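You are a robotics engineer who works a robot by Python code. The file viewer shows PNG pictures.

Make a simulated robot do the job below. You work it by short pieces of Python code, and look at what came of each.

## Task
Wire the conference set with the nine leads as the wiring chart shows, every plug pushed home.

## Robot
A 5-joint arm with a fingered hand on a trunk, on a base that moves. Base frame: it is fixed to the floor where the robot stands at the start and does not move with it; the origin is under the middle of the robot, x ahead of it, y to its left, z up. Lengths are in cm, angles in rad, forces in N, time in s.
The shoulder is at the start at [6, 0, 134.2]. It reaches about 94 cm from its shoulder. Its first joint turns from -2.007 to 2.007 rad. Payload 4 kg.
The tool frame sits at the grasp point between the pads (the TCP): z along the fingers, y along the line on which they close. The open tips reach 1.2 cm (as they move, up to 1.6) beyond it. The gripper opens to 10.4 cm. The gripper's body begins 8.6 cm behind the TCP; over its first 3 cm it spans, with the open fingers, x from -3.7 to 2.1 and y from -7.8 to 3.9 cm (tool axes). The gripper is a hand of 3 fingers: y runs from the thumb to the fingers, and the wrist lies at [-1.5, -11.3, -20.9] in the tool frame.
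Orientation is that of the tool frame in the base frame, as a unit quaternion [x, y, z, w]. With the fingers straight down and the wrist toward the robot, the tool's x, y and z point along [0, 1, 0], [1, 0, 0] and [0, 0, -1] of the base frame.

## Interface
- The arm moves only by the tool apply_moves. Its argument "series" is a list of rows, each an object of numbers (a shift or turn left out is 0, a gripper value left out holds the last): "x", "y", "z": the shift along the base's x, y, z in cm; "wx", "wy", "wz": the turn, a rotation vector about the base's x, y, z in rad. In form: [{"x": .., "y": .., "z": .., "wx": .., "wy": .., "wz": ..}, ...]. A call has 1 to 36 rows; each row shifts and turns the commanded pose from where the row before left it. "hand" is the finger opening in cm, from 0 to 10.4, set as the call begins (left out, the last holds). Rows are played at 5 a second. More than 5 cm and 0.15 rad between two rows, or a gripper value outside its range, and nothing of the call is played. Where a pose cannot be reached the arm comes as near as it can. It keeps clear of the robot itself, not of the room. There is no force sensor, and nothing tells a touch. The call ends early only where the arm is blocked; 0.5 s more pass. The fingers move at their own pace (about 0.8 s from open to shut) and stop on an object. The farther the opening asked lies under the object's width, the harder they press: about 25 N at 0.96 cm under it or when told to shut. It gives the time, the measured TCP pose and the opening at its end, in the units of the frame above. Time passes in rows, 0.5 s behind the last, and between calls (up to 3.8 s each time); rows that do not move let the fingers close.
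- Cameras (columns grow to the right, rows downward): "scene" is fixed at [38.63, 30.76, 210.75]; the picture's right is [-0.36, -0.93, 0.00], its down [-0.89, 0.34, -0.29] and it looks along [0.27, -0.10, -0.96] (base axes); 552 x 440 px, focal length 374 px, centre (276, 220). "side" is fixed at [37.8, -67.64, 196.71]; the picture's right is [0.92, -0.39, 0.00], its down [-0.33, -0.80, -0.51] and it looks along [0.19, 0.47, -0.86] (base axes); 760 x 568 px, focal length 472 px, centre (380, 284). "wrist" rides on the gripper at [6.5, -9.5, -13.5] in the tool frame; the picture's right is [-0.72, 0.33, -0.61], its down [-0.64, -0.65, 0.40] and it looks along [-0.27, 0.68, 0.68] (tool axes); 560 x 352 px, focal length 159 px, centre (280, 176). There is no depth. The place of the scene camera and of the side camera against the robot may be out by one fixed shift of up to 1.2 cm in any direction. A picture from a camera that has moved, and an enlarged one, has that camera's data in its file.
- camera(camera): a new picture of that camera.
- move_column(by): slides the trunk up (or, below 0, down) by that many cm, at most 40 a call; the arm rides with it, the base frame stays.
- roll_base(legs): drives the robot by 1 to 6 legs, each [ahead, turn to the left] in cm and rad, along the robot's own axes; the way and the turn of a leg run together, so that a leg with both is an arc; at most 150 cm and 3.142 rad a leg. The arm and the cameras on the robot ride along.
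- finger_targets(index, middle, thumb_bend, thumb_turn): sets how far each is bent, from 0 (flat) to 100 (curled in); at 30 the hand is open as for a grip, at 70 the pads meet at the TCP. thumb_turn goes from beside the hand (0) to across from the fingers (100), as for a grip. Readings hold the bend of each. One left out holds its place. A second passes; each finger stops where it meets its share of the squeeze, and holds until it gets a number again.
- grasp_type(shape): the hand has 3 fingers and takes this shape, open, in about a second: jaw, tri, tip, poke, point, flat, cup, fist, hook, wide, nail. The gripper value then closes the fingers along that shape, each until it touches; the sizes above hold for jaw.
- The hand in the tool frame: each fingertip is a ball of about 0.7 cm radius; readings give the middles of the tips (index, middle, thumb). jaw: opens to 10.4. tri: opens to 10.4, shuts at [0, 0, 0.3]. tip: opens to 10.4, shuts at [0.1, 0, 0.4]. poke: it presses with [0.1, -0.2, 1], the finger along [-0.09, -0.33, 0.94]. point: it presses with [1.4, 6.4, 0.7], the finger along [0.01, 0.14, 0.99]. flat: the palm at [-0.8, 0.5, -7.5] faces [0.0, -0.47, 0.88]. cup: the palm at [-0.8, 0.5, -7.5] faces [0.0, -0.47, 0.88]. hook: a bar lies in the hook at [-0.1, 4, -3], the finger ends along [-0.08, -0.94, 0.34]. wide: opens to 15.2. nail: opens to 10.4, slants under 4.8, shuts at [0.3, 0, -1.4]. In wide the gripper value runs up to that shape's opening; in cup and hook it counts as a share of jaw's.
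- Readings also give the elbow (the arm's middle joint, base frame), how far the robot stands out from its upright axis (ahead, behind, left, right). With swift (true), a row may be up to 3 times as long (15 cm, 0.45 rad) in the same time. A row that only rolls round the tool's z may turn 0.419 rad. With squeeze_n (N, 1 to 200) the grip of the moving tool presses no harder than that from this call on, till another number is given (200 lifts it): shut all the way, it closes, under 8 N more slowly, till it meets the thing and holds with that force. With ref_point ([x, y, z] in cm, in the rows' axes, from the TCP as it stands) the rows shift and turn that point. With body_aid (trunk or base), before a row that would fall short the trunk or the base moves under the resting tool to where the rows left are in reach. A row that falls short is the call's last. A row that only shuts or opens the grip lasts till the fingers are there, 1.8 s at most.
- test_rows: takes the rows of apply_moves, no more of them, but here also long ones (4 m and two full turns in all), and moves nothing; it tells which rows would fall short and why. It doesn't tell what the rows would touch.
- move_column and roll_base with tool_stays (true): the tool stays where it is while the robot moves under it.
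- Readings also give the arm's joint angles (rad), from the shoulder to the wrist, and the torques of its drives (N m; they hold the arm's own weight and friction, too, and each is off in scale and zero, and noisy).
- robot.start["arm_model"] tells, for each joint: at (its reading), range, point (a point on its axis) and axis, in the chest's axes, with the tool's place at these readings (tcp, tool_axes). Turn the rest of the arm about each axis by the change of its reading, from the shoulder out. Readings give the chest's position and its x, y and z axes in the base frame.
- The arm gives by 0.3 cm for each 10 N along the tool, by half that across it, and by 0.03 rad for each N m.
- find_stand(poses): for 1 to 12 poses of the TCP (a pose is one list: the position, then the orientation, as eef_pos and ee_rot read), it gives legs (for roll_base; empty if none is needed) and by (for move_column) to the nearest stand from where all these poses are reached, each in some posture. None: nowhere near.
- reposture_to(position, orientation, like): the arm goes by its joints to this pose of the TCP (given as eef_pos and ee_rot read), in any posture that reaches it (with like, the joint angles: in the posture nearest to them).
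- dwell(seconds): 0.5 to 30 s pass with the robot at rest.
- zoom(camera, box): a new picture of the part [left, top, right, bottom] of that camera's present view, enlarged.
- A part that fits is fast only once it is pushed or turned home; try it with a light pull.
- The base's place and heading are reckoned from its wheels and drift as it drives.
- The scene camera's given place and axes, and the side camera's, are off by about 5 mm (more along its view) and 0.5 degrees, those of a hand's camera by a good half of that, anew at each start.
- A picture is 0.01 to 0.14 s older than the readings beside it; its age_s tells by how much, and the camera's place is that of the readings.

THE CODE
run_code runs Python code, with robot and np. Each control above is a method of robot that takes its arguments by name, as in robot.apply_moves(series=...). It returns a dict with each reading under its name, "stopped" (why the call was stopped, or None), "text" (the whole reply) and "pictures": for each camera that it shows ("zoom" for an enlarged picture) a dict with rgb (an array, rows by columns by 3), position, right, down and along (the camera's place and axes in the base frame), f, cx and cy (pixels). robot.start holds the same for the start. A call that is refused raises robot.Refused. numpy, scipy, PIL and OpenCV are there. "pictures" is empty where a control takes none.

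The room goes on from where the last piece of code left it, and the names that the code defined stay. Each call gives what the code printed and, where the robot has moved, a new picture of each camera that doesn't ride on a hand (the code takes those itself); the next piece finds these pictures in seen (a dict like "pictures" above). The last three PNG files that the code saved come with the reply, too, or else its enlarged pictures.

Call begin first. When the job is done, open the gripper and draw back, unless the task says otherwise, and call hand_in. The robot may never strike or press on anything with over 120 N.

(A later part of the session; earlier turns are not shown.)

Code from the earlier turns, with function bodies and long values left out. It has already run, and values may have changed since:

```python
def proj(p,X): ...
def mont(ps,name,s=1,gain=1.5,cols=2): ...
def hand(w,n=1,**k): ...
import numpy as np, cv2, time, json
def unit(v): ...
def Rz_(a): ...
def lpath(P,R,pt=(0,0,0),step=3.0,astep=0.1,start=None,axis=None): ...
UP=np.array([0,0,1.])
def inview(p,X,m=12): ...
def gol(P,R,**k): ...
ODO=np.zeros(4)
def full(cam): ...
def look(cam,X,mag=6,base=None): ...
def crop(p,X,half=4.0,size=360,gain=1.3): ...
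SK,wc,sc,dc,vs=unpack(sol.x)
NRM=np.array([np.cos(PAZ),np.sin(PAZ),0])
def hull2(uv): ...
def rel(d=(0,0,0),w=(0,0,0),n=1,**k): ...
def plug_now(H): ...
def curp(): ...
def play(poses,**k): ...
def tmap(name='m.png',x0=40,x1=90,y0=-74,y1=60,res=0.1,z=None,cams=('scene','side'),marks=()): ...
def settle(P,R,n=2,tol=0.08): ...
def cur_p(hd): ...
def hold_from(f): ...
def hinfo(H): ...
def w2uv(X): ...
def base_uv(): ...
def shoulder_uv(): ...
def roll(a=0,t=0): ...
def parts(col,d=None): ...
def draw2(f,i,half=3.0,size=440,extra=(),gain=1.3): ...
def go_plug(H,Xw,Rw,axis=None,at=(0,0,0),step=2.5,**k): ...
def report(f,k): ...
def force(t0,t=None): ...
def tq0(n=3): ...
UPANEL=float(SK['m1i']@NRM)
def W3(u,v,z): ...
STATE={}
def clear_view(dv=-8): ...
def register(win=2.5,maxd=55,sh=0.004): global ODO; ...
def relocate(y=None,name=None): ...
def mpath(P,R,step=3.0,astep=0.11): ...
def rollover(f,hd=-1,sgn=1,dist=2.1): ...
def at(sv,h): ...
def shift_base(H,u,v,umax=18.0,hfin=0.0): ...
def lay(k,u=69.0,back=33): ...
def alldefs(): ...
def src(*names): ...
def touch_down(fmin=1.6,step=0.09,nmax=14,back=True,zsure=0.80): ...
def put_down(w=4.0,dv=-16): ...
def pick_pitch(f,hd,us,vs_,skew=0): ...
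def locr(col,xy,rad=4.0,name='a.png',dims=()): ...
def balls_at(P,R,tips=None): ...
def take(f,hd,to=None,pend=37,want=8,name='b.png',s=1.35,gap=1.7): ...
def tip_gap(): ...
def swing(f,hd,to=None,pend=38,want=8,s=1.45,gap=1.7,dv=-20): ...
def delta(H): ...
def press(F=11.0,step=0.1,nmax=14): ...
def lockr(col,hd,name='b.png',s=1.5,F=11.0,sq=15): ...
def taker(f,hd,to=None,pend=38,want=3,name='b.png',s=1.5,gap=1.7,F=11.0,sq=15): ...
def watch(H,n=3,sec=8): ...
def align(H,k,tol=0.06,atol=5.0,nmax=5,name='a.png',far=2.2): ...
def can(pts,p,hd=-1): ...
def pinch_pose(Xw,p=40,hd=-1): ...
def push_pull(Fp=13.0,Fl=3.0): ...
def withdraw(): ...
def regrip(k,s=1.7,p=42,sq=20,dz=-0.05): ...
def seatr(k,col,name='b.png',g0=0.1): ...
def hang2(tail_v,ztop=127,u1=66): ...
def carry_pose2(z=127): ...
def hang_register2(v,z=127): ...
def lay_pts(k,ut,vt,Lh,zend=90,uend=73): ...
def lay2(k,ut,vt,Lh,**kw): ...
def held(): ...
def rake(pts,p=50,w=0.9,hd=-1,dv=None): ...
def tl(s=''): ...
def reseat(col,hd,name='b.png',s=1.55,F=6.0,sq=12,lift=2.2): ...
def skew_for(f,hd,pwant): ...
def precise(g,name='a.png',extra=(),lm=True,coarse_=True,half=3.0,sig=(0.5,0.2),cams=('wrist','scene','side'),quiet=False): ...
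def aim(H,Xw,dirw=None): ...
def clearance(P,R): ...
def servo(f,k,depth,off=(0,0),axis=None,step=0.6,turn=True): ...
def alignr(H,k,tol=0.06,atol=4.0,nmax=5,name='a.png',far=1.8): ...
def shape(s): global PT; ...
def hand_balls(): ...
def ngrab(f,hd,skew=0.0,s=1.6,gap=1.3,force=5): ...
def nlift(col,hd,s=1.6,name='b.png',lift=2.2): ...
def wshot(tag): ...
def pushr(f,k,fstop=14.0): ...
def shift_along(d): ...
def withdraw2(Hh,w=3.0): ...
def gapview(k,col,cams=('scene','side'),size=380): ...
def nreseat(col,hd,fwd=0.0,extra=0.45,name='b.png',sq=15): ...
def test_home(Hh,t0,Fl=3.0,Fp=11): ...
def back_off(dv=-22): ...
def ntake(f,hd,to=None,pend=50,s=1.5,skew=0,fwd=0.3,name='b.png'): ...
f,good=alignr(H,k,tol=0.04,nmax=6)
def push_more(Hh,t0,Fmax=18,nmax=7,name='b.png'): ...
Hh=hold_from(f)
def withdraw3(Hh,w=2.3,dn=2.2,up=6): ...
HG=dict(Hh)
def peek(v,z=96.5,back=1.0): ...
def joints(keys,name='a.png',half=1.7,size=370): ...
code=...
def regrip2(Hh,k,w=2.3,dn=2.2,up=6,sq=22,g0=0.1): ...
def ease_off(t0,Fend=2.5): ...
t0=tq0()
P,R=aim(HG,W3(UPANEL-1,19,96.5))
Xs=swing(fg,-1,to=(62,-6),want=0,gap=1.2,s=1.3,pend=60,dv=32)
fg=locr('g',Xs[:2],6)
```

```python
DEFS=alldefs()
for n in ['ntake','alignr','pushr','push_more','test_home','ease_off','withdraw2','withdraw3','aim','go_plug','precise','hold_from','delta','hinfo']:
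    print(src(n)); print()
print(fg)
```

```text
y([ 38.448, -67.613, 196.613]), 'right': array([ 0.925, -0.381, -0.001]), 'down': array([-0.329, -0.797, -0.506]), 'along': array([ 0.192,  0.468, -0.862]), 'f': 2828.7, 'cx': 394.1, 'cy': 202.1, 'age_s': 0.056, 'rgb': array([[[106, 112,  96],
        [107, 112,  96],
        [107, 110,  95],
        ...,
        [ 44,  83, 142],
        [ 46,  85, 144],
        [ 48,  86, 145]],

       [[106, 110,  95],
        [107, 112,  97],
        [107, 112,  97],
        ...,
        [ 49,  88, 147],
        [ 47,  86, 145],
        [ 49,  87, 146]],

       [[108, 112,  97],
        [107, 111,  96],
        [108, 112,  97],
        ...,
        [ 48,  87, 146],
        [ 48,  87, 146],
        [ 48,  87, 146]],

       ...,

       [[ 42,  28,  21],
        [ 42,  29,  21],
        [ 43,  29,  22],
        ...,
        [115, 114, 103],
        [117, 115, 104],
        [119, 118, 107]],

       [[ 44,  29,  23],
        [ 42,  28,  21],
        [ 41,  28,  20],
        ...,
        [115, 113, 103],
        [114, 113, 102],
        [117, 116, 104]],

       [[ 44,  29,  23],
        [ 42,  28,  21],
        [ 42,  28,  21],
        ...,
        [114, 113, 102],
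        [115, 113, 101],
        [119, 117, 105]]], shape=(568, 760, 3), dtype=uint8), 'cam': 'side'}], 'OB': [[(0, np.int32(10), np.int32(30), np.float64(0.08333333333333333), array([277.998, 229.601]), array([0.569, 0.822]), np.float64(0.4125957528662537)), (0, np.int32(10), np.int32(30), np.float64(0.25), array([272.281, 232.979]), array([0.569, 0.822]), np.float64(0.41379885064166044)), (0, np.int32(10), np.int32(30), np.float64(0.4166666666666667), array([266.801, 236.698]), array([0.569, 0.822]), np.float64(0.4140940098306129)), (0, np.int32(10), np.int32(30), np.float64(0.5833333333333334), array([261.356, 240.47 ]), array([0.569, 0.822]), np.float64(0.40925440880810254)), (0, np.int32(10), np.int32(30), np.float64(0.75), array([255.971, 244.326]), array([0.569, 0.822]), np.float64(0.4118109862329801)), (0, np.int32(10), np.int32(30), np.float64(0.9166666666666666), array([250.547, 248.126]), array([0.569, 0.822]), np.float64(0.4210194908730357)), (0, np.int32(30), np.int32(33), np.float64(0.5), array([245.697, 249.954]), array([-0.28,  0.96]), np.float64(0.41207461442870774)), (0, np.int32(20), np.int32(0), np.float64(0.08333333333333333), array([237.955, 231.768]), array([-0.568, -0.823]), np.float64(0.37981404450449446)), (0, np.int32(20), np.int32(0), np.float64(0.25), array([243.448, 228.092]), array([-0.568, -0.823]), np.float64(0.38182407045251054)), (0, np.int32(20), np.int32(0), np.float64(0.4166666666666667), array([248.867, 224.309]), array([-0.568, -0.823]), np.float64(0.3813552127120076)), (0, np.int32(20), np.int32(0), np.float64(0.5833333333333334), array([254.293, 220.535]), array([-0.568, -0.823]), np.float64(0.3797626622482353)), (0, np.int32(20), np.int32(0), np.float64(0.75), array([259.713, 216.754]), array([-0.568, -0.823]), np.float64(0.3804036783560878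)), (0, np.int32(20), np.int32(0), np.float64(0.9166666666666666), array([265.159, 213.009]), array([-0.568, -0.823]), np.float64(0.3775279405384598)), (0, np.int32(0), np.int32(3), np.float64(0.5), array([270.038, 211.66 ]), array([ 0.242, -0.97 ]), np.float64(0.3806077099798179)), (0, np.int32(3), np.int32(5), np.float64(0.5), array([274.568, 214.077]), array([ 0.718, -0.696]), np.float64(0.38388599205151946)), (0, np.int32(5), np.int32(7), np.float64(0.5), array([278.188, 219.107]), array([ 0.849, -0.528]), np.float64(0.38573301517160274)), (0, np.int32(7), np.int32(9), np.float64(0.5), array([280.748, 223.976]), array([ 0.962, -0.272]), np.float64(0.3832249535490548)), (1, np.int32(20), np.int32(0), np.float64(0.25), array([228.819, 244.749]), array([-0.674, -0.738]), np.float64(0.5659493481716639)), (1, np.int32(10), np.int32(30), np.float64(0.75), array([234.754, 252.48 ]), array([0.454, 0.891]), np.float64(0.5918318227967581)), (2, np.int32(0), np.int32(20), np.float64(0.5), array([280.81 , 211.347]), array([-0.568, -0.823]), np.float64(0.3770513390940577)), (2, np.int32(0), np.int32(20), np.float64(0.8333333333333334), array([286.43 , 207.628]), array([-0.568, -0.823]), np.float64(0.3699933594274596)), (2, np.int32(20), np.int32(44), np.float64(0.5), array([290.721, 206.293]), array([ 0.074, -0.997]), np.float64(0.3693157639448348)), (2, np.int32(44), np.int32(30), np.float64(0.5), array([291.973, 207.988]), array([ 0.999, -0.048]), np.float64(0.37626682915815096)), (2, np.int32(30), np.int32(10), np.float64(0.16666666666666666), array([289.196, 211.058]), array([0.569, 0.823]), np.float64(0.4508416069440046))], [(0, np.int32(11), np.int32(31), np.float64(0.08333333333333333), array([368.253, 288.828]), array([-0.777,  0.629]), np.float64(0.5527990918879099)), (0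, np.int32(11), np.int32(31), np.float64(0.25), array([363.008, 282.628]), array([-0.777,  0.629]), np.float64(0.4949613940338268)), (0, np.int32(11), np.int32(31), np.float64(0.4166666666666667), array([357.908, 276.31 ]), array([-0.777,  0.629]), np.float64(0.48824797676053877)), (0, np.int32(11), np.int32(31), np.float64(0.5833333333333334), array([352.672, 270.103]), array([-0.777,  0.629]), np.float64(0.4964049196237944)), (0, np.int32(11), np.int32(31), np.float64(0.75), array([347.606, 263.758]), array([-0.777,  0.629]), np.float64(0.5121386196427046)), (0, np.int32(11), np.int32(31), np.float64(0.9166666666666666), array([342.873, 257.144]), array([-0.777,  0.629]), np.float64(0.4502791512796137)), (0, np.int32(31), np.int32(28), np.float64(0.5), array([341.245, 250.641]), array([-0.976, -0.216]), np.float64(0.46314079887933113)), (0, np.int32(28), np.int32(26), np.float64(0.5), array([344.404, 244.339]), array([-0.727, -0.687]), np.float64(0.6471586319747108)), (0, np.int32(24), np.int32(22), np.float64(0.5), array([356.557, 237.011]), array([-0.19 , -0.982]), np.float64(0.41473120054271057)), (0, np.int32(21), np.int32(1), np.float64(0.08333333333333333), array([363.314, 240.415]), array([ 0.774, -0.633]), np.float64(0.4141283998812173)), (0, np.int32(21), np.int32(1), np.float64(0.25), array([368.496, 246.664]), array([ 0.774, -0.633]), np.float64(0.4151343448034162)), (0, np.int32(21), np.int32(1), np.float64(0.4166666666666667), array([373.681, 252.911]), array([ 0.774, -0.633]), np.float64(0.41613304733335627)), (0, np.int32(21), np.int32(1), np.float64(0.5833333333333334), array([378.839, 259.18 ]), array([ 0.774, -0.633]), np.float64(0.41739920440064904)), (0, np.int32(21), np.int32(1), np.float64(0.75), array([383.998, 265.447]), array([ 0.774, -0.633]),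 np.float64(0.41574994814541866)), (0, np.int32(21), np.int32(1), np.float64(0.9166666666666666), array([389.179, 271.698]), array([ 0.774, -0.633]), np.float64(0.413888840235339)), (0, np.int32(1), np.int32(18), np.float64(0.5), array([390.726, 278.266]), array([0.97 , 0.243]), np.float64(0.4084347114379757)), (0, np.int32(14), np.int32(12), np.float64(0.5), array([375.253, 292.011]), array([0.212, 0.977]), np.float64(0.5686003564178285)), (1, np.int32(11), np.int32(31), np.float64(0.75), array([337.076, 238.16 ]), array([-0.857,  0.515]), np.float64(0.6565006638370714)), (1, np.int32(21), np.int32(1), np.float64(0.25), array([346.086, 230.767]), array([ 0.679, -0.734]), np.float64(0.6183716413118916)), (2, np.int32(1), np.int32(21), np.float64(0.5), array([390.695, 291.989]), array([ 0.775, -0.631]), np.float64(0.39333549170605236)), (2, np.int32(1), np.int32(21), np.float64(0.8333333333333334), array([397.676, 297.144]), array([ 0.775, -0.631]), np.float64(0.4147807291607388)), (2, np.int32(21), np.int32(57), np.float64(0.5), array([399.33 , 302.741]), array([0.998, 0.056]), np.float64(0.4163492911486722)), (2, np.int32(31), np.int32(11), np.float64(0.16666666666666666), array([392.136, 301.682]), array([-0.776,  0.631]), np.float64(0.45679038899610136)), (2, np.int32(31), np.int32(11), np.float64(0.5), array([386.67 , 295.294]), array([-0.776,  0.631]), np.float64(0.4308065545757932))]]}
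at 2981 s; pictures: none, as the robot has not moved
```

```python
for n in ['ntake','alignr','pushr','push_more','test_home','ease_off']:
    print(src(n)); print()
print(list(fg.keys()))
```

```text
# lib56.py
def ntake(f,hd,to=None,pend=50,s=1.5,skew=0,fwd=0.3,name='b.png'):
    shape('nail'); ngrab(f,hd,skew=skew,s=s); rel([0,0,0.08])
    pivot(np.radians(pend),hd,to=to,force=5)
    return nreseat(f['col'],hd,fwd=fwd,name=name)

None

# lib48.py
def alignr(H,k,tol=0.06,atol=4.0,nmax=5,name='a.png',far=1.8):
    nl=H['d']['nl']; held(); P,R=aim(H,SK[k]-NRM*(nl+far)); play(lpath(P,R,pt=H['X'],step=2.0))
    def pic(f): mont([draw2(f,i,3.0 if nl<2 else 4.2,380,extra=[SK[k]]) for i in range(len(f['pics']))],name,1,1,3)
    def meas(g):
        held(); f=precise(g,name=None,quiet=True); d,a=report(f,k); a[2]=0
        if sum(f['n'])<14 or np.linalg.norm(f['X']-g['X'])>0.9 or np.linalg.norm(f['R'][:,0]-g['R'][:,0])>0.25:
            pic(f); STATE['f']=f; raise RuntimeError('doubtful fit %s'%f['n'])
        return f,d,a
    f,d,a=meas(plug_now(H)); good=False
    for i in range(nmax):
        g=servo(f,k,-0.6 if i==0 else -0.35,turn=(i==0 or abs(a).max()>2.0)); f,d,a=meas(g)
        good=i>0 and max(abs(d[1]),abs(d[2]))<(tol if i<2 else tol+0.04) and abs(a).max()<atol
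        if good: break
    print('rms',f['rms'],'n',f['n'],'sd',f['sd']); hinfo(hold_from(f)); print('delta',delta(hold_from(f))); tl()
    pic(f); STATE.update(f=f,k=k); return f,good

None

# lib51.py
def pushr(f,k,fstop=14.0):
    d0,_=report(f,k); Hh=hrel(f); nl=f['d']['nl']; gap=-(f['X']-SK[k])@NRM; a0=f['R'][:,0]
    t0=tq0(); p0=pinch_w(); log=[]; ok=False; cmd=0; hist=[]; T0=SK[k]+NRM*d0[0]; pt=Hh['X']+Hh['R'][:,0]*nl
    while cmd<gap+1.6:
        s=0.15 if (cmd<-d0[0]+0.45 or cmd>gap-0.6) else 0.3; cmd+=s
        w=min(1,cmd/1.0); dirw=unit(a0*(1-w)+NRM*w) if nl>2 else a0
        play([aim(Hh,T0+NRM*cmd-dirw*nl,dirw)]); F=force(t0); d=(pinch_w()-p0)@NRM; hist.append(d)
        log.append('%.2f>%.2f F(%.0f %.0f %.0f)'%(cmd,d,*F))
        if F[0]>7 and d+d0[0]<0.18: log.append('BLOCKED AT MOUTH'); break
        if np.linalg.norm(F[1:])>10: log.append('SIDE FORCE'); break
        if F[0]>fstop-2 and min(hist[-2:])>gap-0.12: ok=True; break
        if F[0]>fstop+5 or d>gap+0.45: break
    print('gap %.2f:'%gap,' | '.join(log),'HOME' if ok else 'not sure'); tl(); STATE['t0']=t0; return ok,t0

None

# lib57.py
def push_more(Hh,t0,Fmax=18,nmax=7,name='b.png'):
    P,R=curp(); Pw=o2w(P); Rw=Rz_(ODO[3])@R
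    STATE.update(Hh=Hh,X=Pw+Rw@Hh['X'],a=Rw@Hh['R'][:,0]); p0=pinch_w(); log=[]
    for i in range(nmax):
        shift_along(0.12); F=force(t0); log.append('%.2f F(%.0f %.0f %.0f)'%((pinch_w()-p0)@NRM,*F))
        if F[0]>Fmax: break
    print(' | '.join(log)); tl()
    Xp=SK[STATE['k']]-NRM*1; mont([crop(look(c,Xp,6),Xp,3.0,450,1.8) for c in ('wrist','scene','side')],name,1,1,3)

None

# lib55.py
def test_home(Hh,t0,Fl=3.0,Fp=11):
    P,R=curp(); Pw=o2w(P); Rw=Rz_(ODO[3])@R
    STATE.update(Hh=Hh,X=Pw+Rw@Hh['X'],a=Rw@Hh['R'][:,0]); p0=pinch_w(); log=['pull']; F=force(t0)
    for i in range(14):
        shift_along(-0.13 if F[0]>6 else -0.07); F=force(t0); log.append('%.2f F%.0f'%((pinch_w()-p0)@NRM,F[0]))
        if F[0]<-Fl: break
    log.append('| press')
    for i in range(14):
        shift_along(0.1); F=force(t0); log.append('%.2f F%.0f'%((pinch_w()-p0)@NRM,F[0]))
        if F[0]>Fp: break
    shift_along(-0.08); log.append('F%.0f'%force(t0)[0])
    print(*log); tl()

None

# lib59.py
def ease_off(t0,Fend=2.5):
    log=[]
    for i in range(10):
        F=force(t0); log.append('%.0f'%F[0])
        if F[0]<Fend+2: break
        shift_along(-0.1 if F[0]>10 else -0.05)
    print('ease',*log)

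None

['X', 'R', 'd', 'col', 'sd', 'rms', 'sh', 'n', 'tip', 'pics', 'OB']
at 2981 s; pictures: none, as the robot has not moved
```

```python
for n in ['withdraw2','withdraw3','aim','go_plug','precise','hold_from','delta','hinfo','ngrab','nlift','nreseat','back_off','clear_view','put_down']:
    print(src(n)); print()
```

```text
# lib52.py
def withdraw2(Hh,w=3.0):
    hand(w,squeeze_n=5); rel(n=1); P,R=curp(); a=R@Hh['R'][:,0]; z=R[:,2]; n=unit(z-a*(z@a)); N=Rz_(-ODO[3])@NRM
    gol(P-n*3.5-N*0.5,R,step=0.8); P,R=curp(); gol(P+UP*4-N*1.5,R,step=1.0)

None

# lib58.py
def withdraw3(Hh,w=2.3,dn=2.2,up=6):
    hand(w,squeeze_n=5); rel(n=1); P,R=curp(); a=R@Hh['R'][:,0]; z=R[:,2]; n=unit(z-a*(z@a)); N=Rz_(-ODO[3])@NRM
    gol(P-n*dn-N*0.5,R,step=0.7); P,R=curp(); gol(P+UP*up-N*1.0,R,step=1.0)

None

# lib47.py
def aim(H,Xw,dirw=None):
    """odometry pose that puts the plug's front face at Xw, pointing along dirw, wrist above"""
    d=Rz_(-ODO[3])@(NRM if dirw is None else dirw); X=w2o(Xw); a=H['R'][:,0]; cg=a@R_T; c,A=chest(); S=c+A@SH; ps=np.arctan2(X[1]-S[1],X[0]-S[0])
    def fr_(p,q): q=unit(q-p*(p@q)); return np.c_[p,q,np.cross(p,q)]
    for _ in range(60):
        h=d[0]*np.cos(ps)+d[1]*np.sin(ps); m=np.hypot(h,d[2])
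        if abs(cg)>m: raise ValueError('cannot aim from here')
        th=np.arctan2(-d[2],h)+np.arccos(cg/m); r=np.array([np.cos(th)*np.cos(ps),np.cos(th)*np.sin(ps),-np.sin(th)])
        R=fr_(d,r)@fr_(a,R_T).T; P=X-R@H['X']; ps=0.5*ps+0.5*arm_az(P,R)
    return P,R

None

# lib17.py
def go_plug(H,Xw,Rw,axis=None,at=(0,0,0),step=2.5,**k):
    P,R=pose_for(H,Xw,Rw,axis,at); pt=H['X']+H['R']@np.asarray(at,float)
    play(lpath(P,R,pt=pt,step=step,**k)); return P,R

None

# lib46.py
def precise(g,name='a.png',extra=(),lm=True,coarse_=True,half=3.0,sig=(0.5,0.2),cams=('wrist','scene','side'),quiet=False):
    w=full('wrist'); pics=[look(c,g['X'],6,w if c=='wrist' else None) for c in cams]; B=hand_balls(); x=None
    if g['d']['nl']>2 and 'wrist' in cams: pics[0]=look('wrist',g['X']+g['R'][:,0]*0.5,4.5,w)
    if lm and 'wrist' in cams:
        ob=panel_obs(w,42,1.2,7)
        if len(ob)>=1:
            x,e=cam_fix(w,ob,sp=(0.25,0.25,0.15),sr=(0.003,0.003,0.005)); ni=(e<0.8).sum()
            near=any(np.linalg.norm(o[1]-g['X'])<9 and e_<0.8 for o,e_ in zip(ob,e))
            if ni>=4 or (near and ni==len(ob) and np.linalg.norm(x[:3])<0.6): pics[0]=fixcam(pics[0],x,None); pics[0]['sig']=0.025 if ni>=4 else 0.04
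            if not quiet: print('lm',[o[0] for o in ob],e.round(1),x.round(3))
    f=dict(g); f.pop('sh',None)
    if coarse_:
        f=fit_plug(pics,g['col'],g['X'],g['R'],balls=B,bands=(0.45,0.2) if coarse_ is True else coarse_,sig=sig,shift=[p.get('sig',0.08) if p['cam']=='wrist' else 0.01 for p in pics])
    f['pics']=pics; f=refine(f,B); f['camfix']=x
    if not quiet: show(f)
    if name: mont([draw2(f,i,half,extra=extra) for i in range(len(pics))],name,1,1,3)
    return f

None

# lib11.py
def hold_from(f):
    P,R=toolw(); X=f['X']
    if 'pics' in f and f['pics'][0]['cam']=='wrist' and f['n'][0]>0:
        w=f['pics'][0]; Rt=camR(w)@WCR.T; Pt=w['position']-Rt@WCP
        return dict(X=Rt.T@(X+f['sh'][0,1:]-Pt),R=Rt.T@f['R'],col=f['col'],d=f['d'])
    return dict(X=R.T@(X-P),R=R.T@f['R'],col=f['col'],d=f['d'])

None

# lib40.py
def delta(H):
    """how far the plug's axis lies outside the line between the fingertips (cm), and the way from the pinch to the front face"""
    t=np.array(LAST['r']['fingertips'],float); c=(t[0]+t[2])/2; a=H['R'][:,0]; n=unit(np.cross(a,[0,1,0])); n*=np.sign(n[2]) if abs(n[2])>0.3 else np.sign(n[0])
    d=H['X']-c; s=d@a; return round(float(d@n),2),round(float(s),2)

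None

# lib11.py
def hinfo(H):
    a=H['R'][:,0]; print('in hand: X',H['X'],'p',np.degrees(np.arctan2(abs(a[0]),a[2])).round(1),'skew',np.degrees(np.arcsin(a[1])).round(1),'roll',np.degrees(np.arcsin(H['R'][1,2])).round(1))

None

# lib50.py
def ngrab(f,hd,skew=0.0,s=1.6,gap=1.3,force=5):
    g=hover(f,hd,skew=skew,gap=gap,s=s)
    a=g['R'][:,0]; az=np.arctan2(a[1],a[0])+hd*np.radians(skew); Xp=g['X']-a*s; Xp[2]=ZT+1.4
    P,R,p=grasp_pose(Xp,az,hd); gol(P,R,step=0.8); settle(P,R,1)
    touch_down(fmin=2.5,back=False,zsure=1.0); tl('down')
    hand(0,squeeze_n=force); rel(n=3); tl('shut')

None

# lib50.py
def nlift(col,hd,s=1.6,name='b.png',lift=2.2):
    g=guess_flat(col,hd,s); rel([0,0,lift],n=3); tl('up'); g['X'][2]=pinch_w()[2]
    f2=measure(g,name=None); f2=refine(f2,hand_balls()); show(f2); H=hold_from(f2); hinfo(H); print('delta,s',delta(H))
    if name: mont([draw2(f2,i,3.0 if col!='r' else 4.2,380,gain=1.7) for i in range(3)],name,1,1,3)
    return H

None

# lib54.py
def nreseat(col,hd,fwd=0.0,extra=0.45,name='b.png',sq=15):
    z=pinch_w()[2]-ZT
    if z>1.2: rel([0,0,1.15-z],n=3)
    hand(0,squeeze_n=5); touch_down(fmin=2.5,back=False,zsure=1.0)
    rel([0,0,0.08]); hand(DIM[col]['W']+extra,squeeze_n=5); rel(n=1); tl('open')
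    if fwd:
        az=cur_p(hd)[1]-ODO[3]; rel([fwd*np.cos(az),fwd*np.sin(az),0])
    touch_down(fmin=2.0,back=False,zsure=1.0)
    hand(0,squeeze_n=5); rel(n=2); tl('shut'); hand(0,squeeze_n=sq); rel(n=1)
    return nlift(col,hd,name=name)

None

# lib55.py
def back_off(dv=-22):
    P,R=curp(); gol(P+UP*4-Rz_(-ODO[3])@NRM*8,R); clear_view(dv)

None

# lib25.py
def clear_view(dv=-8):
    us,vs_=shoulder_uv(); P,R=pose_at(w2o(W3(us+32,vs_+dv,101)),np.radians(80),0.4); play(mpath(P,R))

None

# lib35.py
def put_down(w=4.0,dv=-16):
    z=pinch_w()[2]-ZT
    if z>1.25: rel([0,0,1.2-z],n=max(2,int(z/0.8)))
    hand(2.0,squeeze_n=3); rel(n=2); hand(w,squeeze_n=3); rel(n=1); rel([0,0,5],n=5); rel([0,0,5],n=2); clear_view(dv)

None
at 2981 s; pictures: none, as the robot has not moved
```

```python
H=ntake(fg,-1,to=(63.5,-3),pend=48,s=1.5,fwd=0.2)
```

```text
p 90.7 q [-0.227  0.725  0.     2.195  0.    -0.425  0.021]
wrist sees it shifted by [-0.049 -0.028  0.002] n [5613] rms [0.08]
touch 1.35:-0.1 1.21:0.2 1.06:-0.8 1.09:-0.3 0.88:-0.7 0.71:-0.2 0.72:-1.2 0.71:-1.7 0.70:2.7
down index [ 0.17  2.09 -1.37] thumb [ 0.19 -2.18 -1.54] gap 4.27 [71.0, 93.0, 50.0, 100.0]
shut index [ 0.33  0.68 -1.33] thumb [ 0.18 -1.57 -1.5 ] gap 2.26 [75.0, 99.0, 50.0, 100.0]
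pivot [ 90.878 -76.989] [ 47.976 -27.58 ] [63.432 -3.055 78.849]
t 3003.1 pos [64.09, -3.94, 77.97] w 0.88 bend [76.0, 100.0, 50.0, 100.0] tips [[0.33, 0.68, -1.33], [-0.96, -0.29, -5.68], [0.23, -1.58, -1.53]] stop None
touch 0.80:0.5 0.79:3.2
open index [ 0.37  1.08 -1.51] thumb [ 0.19 -2.01 -1.5 ] gap 3.10 [74.0, 100.0, 50.0, 100.0]
touch 0.85:2.5 0.73:4.9
shut index [ 0.37  0.92 -1.38] thumb [ 0.21 -1.5  -1.58] gap 2.43 [75.0, 97.0, 50.0, 100.0]
up index [ 0.29  0.85 -1.3 ] thumb [ 0.2  -1.43 -1.32] gap 2.28 [75.0, 100.0, 50.0, 100.0]
g X [65.117 -4.111 80.367] az/pitch/roll deg [-30.8  -0.6  -0.2] sd [0.012 0.012 0.028 0.01  0.017 0.01 ] rms [0.21 0.19 0.3 ] n [971, 409, 1094]
g X [65.093 -4.128 80.352] az/pitch/roll deg [-32.7   0.5  -0.4] sd [0.011 0.01  0.022 0.01  0.012 0.008] rms [0.36 0.27 0.39] n [7, 14, 19]
in hand: X [-0.871 -0.301  0.029] p 48.4 skew -5.0 roll 0.4
delta,s (0.26, 1.72)
at 3014 s; pictures: scene, side, b.png
```

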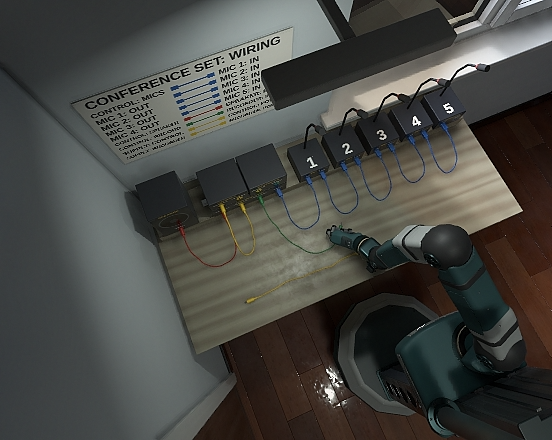

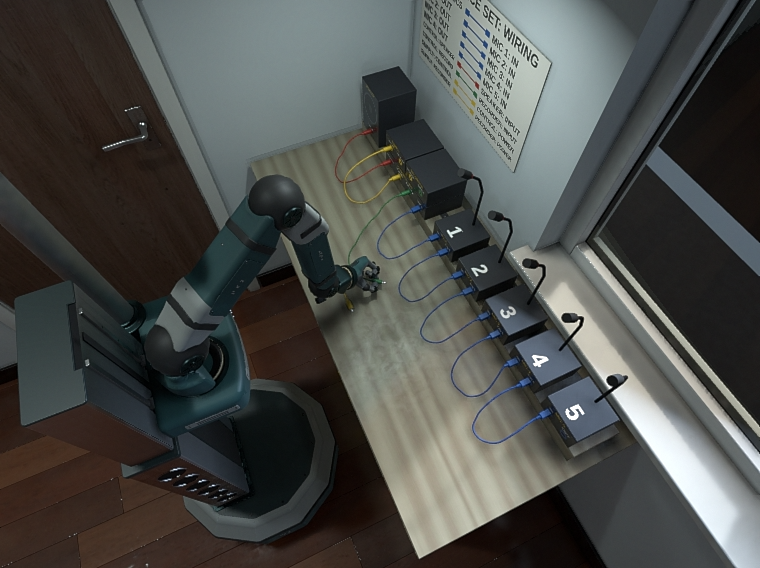

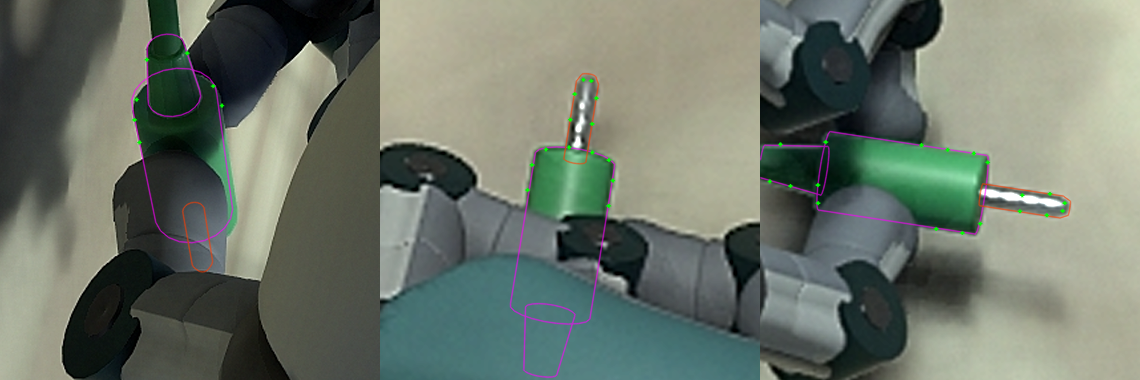

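```python
hand(0,squeeze_n=18); g=plug_now(H); u_,v_=w2uv(g['X'])[:2]; print(u_,v_)
go_plug(H,W3(66,v_,88),g['R'],axis='roll'); tl()
play(mpath(*aim(H,W3(66,6,93)))); tl(); print(base_uv())
```

```text
64.96695655427288 -6.376162902549839
 index [ 0.29  0.85 -1.3 ] thumb [ 0.17 -1.42 -1.5 ] gap 2.28 [75.0, 100.0, 50.0, 100.0]
 index [ 0.29  0.85 -1.3 ] thumb [ 0.17 -1.42 -1.5 ] gap 2.28 [75.0, 100.0, 50.0, 100.0]
(array([  9.299, -20.038]), np.float64(-0.013010185780446992))
at 3018 s; pictures: scene, side
```

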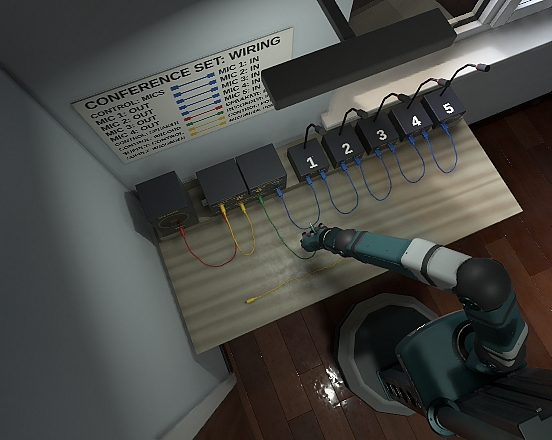

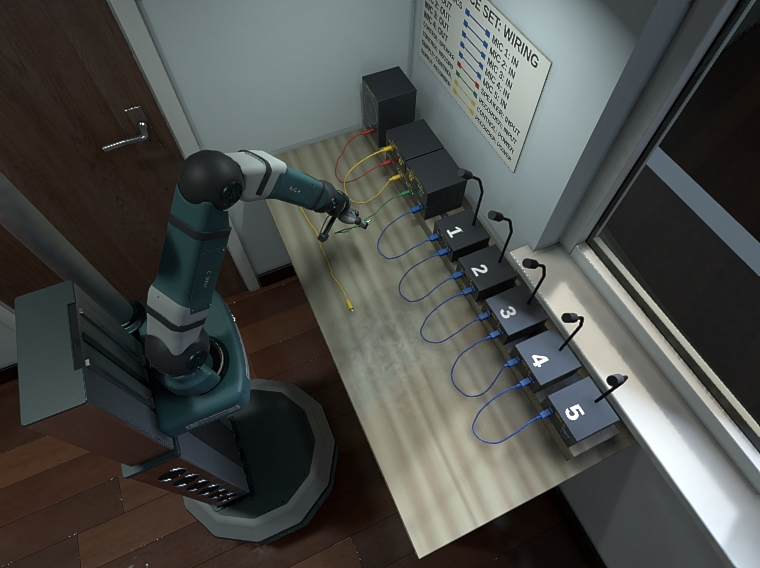

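```python
roll(11); print(base_uv())
play(mpath(*aim(H,W3(77,10.4,92)))); register(win=2); print(base_uv())
f=precise(plug_now(H)); H2=hold_from(f); hinfo(H2); print(delta(H2)); tl(); print(cur_p(-1))
```

```text
(array([ 20.268, -20.254]), np.float64(-0.01411018421478305))
bad registration [26.5  0.   0. ]
(array([ 20.198, -20.243]), np.float64(-0.01371018512011446))
lm ['m1i*', 'c_rec*'] [0. 0.] [ 0.004  0.108 -0.043  0.     0.     0.   ]
g X [76.746 13.09  92.19 ] az/pitch/roll deg [  8.8  -5.1 -25.6] sd [0.018 0.012 0.024 0.01  0.019 0.017] rms [0.55 0.83 0.23] n [6, 13, 11]
in hand: X [-0.852 -0.151 -0.032] p 46.8 skew 3.3 roll 0.5
(0.26, 1.73)
 index [ 0.29  0.85 -1.3 ] thumb [ 0.17 -1.42 -1.5 ] gap 2.28 [75.0, 100.0, 50.0, 100.0]
(np.float64(0.8390796945366492), np.float64(0.13051087619745816))
at 3020 s; pictures: scene, side, a.png
```

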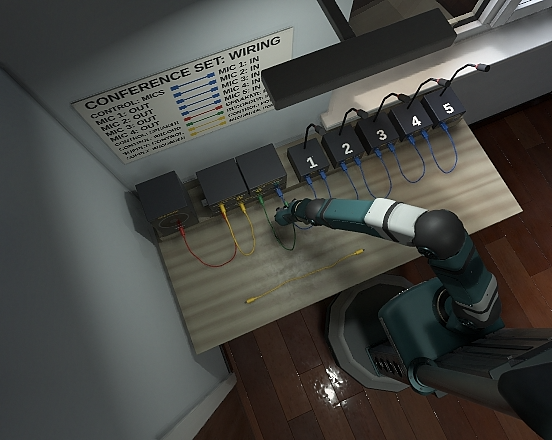

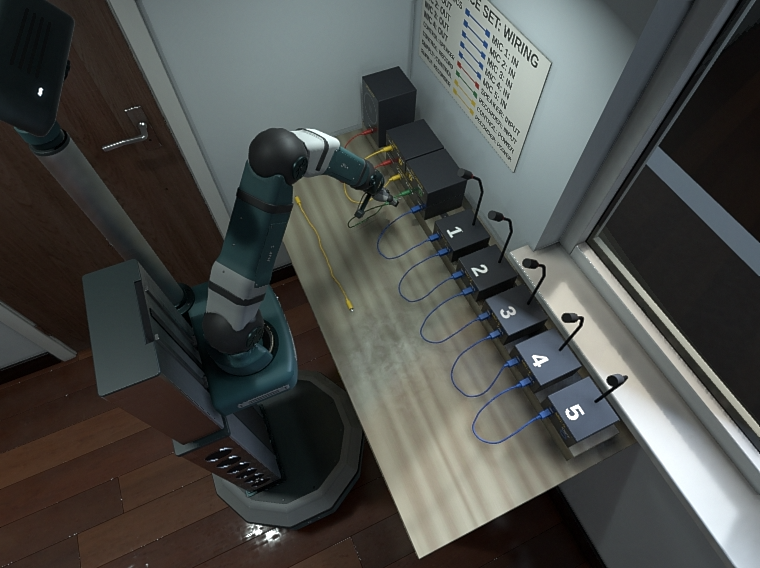

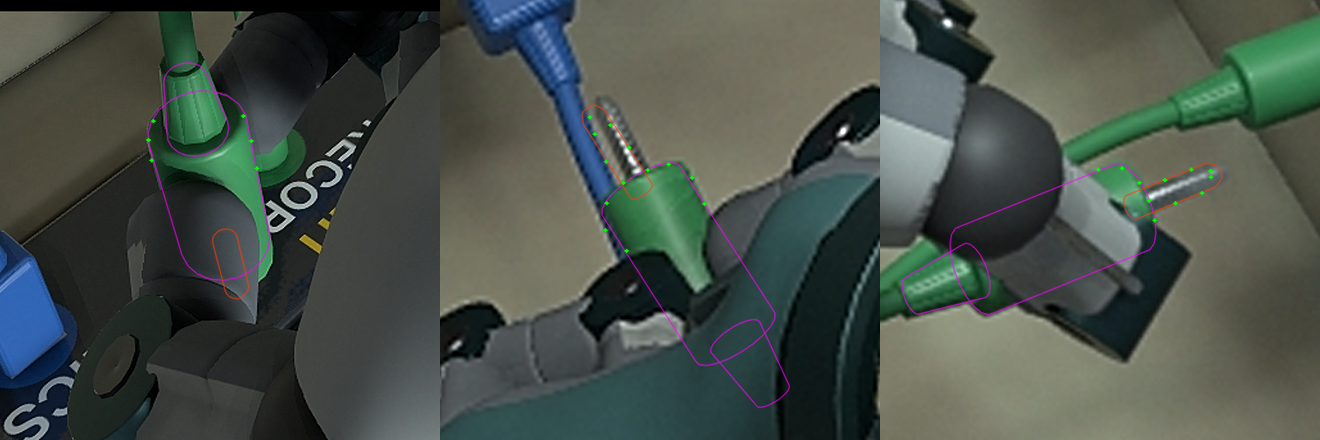

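```python
H=H2; hand(0,squeeze_n=22); k='r_in'
play(lpath(*aim(H,SK[k]-NRM*4.5),pt=H['X'],step=2.0)); register(win=2)
f=precise(plug_now(H)); H=hold_from(f); hinfo(H); print(delta(H)); report(f,k)
```

```text
register 3/3 shift [-0.12  0.17  0.  ] rot [-0.001 -0.     0.001]
lm ['c_mic*', 'm1i*'] [0. 0.] [ 0.001 -0.015  0.001 -0.    -0.     0.   ]
g X [79.811 13.151 91.685] az/pitch/roll deg [  0.4   2.1 -17.6] sd [0.013 0.01  0.02  0.01  0.013 0.012] rms [0.66 0.46 0.56] n [4, 13, 14]
in hand: X [-0.971 -0.269 -0.03 ] p 48.3 skew 1.1 roll 0.4
(0.14, 1.86)
r_in: tip depth -3.23 left -0.007 up 0.084 | yaw -1.6 pitch 2.1 roll -17.6 | body gap 4.64
at 3022 s; pictures: scene, side, a.png
```

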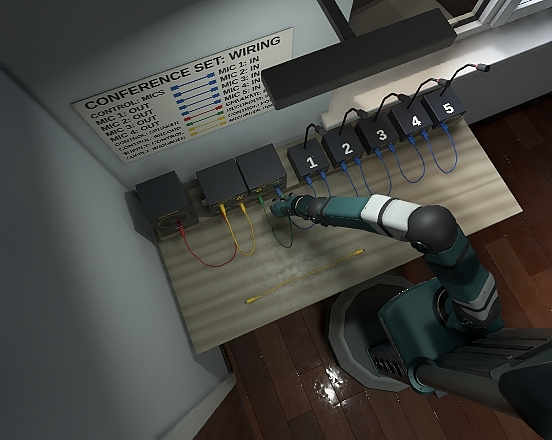

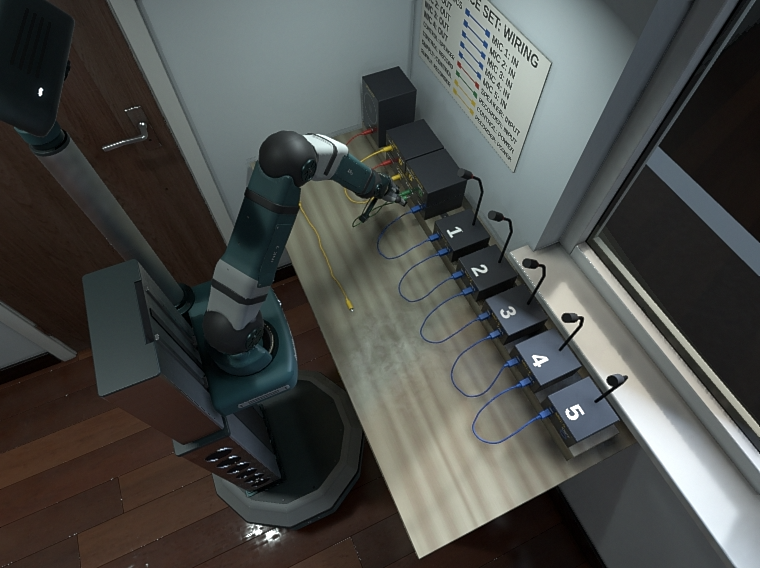

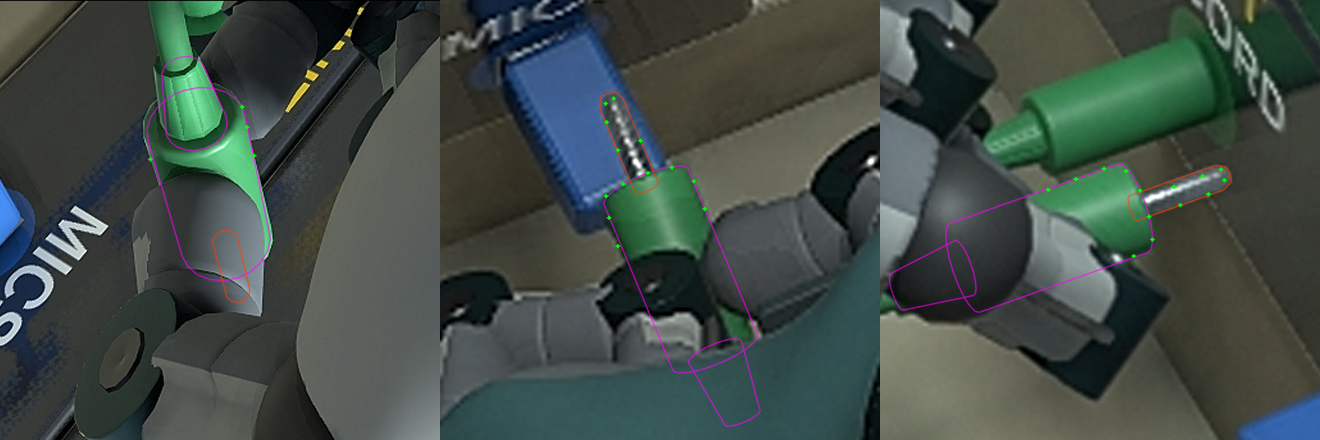

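```python
f,good=alignr(H,k,tol=0.04); print(good)
```

```text
r_in: tip depth -1.71 left -0.028 up 0.294 | yaw -2.8 pitch 6.5 roll -20.9 | body gap 3.11
r_in: tip depth -1.18 left 0.230 up -0.648 | yaw 10.4 pitch -14.2 roll -26.2 | body gap 2.53
Traceback (most recent call last):
  File "code194", line 1, in <module>
    f,good=alignr(H,k,tol=0.04); print(good)
           ~~~~~~^^^^^^^^^^^^^^
RuntimeError: doubtful fit [9, 2, 5]
at 3024 s; pictures: scene, side, a.png
```

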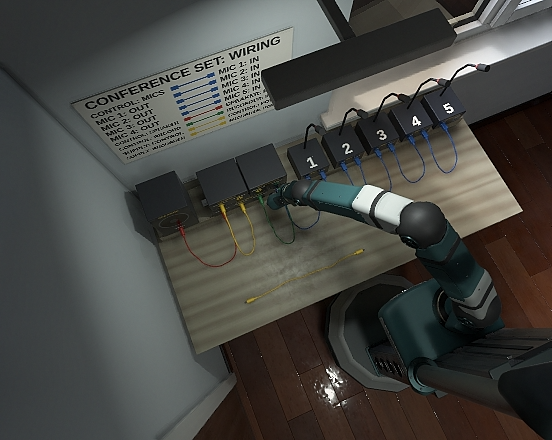

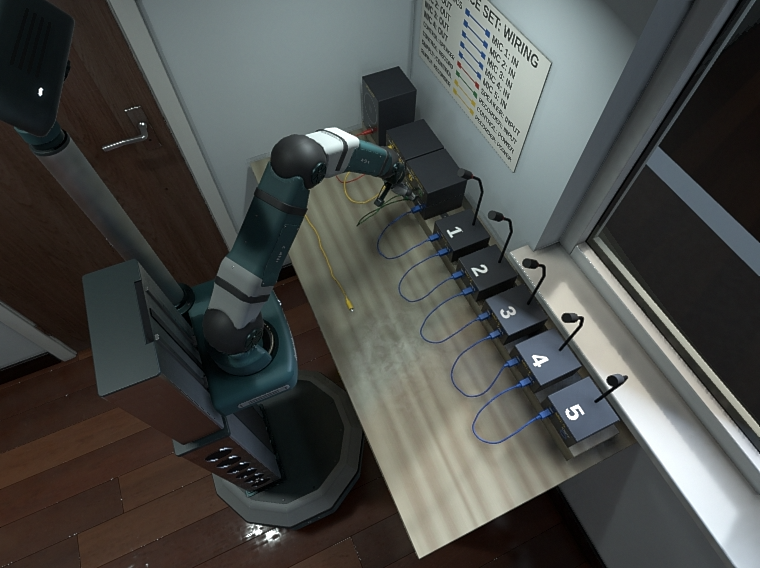

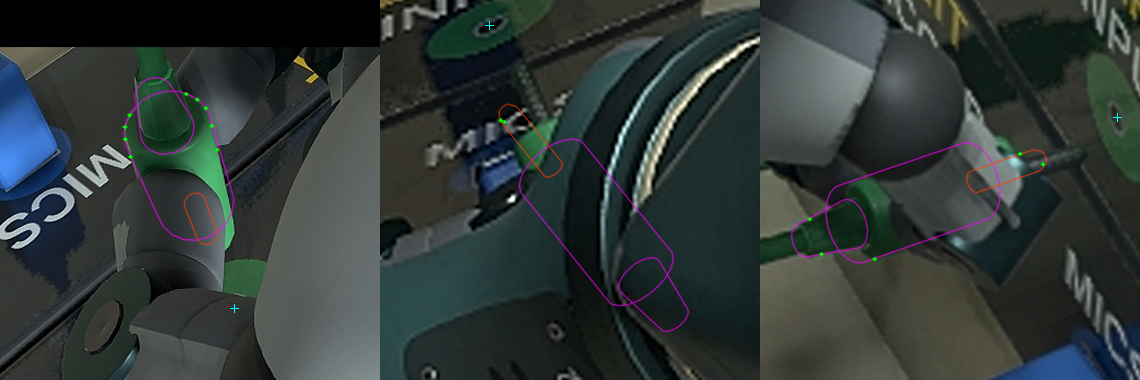

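```python
play(lpath(*aim(H,SK[k]-NRM*3.2),pt=H['X'],step=1.0)); tl()
g=plug_now(H); f=precise(g,name=None); report(f,k); hinfo(hold_from(f))
mont([draw2(f,i,2.6,600,extra=[SK[k]],gain=2.2) for i in range(3)],'a.png',1,1,3)
print(src('refine')); print(src('servo')); print(src('draw2'))
```

```text
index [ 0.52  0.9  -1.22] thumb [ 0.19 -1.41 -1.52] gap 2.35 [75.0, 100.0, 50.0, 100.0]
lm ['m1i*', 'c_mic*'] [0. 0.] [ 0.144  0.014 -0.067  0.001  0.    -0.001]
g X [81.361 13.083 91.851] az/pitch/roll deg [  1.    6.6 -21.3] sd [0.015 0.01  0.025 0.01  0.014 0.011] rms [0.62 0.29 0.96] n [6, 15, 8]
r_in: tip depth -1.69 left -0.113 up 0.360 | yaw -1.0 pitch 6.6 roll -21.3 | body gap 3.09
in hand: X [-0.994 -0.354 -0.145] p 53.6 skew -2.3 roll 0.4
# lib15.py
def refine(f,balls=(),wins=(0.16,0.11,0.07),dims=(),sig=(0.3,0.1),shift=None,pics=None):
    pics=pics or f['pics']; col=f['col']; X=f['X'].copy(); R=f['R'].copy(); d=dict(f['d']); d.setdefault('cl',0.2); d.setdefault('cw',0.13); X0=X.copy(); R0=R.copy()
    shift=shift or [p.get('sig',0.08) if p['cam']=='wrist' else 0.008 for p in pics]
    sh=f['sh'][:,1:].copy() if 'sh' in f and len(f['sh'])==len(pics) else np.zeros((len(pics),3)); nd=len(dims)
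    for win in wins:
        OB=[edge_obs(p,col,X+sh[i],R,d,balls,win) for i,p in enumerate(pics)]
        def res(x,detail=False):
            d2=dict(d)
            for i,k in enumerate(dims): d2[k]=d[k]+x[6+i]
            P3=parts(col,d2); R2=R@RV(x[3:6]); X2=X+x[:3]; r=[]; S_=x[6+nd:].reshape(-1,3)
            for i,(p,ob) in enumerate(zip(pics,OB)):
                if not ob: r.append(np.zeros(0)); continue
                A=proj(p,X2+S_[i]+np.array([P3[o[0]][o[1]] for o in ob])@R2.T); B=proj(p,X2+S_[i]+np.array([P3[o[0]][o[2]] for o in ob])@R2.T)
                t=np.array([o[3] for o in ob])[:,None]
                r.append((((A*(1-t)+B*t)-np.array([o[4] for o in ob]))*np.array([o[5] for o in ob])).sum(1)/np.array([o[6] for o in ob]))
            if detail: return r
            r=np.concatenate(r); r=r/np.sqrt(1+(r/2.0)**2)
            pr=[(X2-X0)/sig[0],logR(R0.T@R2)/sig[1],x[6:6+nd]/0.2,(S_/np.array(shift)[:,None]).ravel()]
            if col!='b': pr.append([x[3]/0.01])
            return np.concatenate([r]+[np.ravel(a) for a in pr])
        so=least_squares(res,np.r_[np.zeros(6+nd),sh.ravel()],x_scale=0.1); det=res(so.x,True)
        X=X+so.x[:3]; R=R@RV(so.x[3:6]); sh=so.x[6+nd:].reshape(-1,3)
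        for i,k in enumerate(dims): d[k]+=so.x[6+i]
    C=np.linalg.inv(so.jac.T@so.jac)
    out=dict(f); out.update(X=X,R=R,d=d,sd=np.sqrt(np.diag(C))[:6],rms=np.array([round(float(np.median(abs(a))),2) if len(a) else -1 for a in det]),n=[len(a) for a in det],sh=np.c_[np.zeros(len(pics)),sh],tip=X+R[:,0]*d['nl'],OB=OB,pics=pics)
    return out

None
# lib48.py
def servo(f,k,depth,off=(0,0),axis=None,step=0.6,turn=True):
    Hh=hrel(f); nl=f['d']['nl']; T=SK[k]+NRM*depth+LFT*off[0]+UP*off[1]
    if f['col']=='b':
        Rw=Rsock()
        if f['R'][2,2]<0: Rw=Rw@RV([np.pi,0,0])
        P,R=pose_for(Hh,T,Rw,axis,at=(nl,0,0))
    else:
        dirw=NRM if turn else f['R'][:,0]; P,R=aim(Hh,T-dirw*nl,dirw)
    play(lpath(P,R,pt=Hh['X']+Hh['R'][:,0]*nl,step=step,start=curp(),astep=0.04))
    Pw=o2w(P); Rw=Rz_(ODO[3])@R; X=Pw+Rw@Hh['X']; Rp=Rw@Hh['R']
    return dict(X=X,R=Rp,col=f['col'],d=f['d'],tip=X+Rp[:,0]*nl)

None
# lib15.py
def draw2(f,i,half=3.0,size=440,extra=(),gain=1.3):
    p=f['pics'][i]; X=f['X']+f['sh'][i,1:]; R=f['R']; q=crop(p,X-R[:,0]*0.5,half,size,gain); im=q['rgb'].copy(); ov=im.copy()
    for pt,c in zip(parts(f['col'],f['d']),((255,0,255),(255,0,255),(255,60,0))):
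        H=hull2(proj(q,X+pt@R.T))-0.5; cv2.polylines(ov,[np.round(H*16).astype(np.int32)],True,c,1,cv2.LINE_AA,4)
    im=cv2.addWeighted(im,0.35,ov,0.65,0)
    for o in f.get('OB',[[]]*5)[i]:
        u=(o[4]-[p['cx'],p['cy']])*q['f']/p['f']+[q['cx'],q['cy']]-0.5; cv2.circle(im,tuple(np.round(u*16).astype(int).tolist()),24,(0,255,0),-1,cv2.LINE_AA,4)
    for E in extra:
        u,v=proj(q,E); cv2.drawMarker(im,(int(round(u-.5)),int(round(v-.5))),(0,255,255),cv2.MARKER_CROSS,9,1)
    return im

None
at 3025 s; pictures: scene, side, a.png
```

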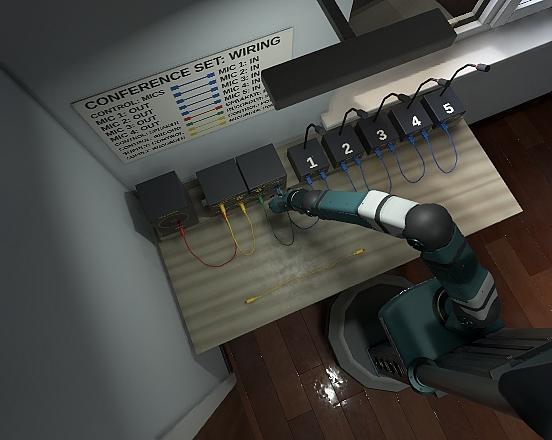

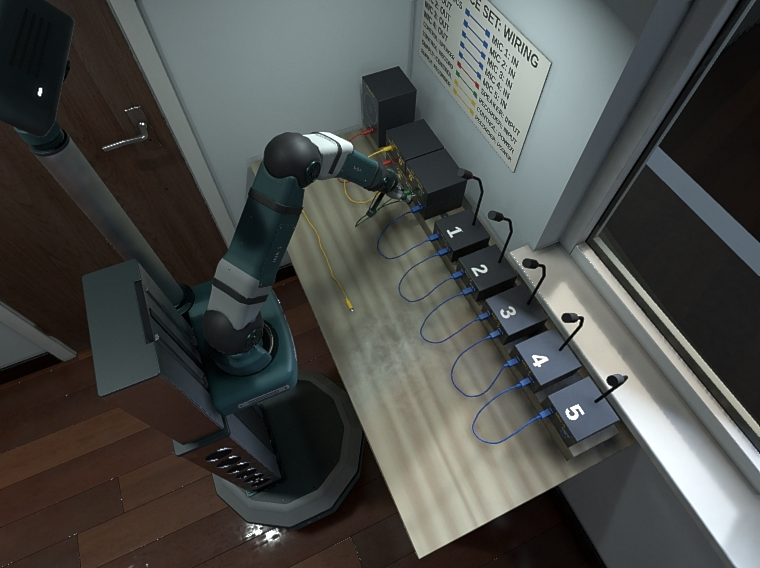

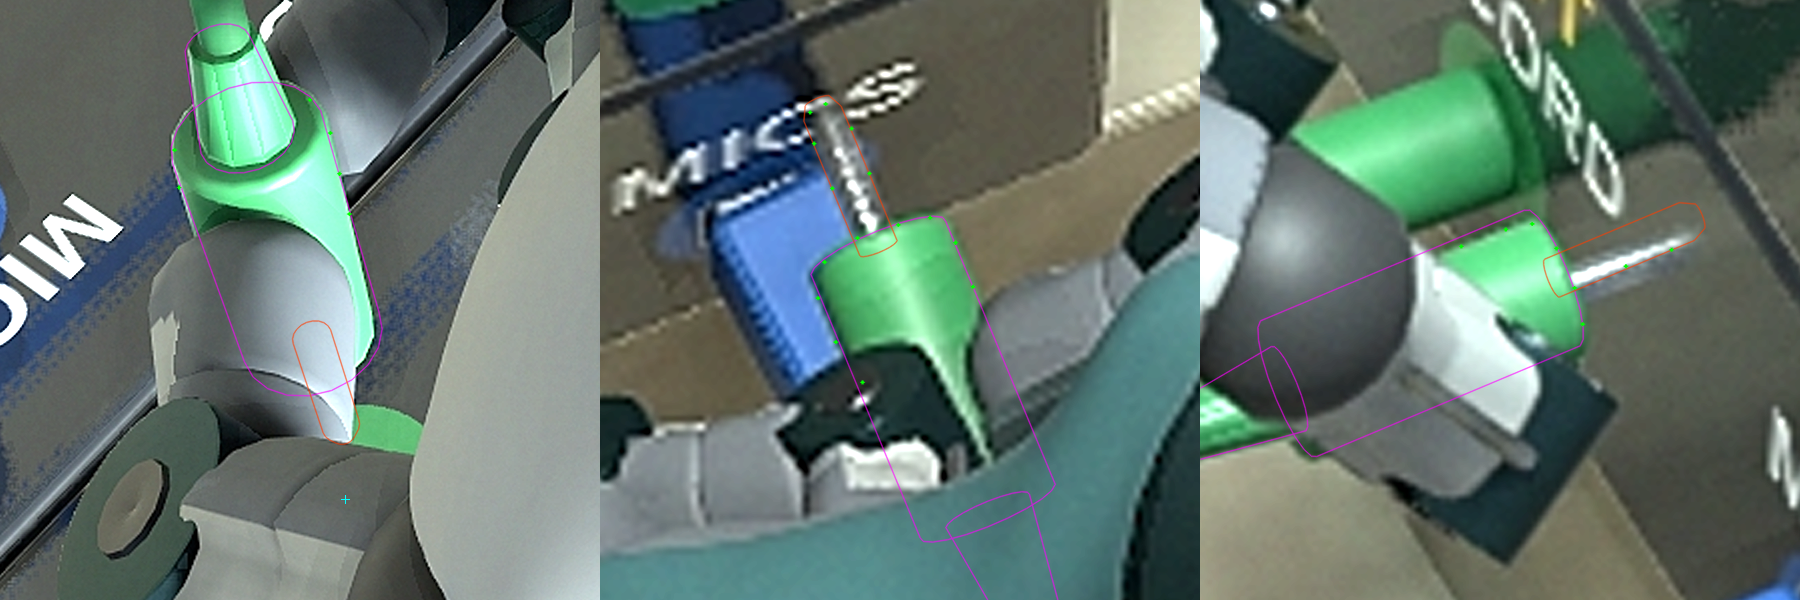

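```python
nl=H['d']['nl']
play(lpath(*aim(H,SK[k]-NRM*(nl+0.6)),pt=H['X'],step=0.6,start=curp())); tl()
def predview(H,k,name='a.png',half=1.8,gain=2.4):
    g=plug_now(H); g['tip']=g['X']+g['R'][:,0]*g['d']['nl']; Xc=g['X']+g['R'][:,0]*0.9
    g['pics']=[look(c,Xc,5) for c in ('wrist','scene','side')]; g['sh']=np.zeros((3,4)); ims=[]
    for i,p in enumerate(g['pics']):
        q=crop(p,Xc if i else g['X']-g['R'][:,0]*0.6,half if i else 2.6,600,gain); im=q['rgb'].copy(); ov=im.copy()
        for pt,c in zip(parts(g['col'],g['d']),((255,0,255),(255,0,255),(255,60,0))):
            Hh_=hull2(proj(q,g['X']+pt@g['R'].T))-0.5; cv2.polylines(ov,[np.round(Hh_*16).astype(np.int32)],True,c,1,cv2.LINE_AA,4)
        im=cv2.addWeighted(im,0.45,ov,0.55,0)
        a_,b_=proj(q,SK[k]),proj(q,SK[k]-NRM*0.5)
        cv2.drawMarker(im,(int(round(a_[0]-.5)),int(round(a_[1]-.5))),(0,255,255),cv2.MARKER_CROSS,9,1)
        ims.append(im); g.setdefault('qs',[]).append(q)
    mont(ims,name,1,1,3); report(g,k); return g
g=predview(H,k)
```

```text
index [ 0.52  0.9  -1.22] thumb [ 0.28 -1.39 -1.52] gap 2.32 [75.0, 100.0, 50.0, 100.0]
r_in: tip depth -0.51 left 0.050 up -0.253 | yaw -0.3 pitch -0.4 roll -21.9 | body gap 1.92
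at 3025 s; pictures: scene, side, a.png
```

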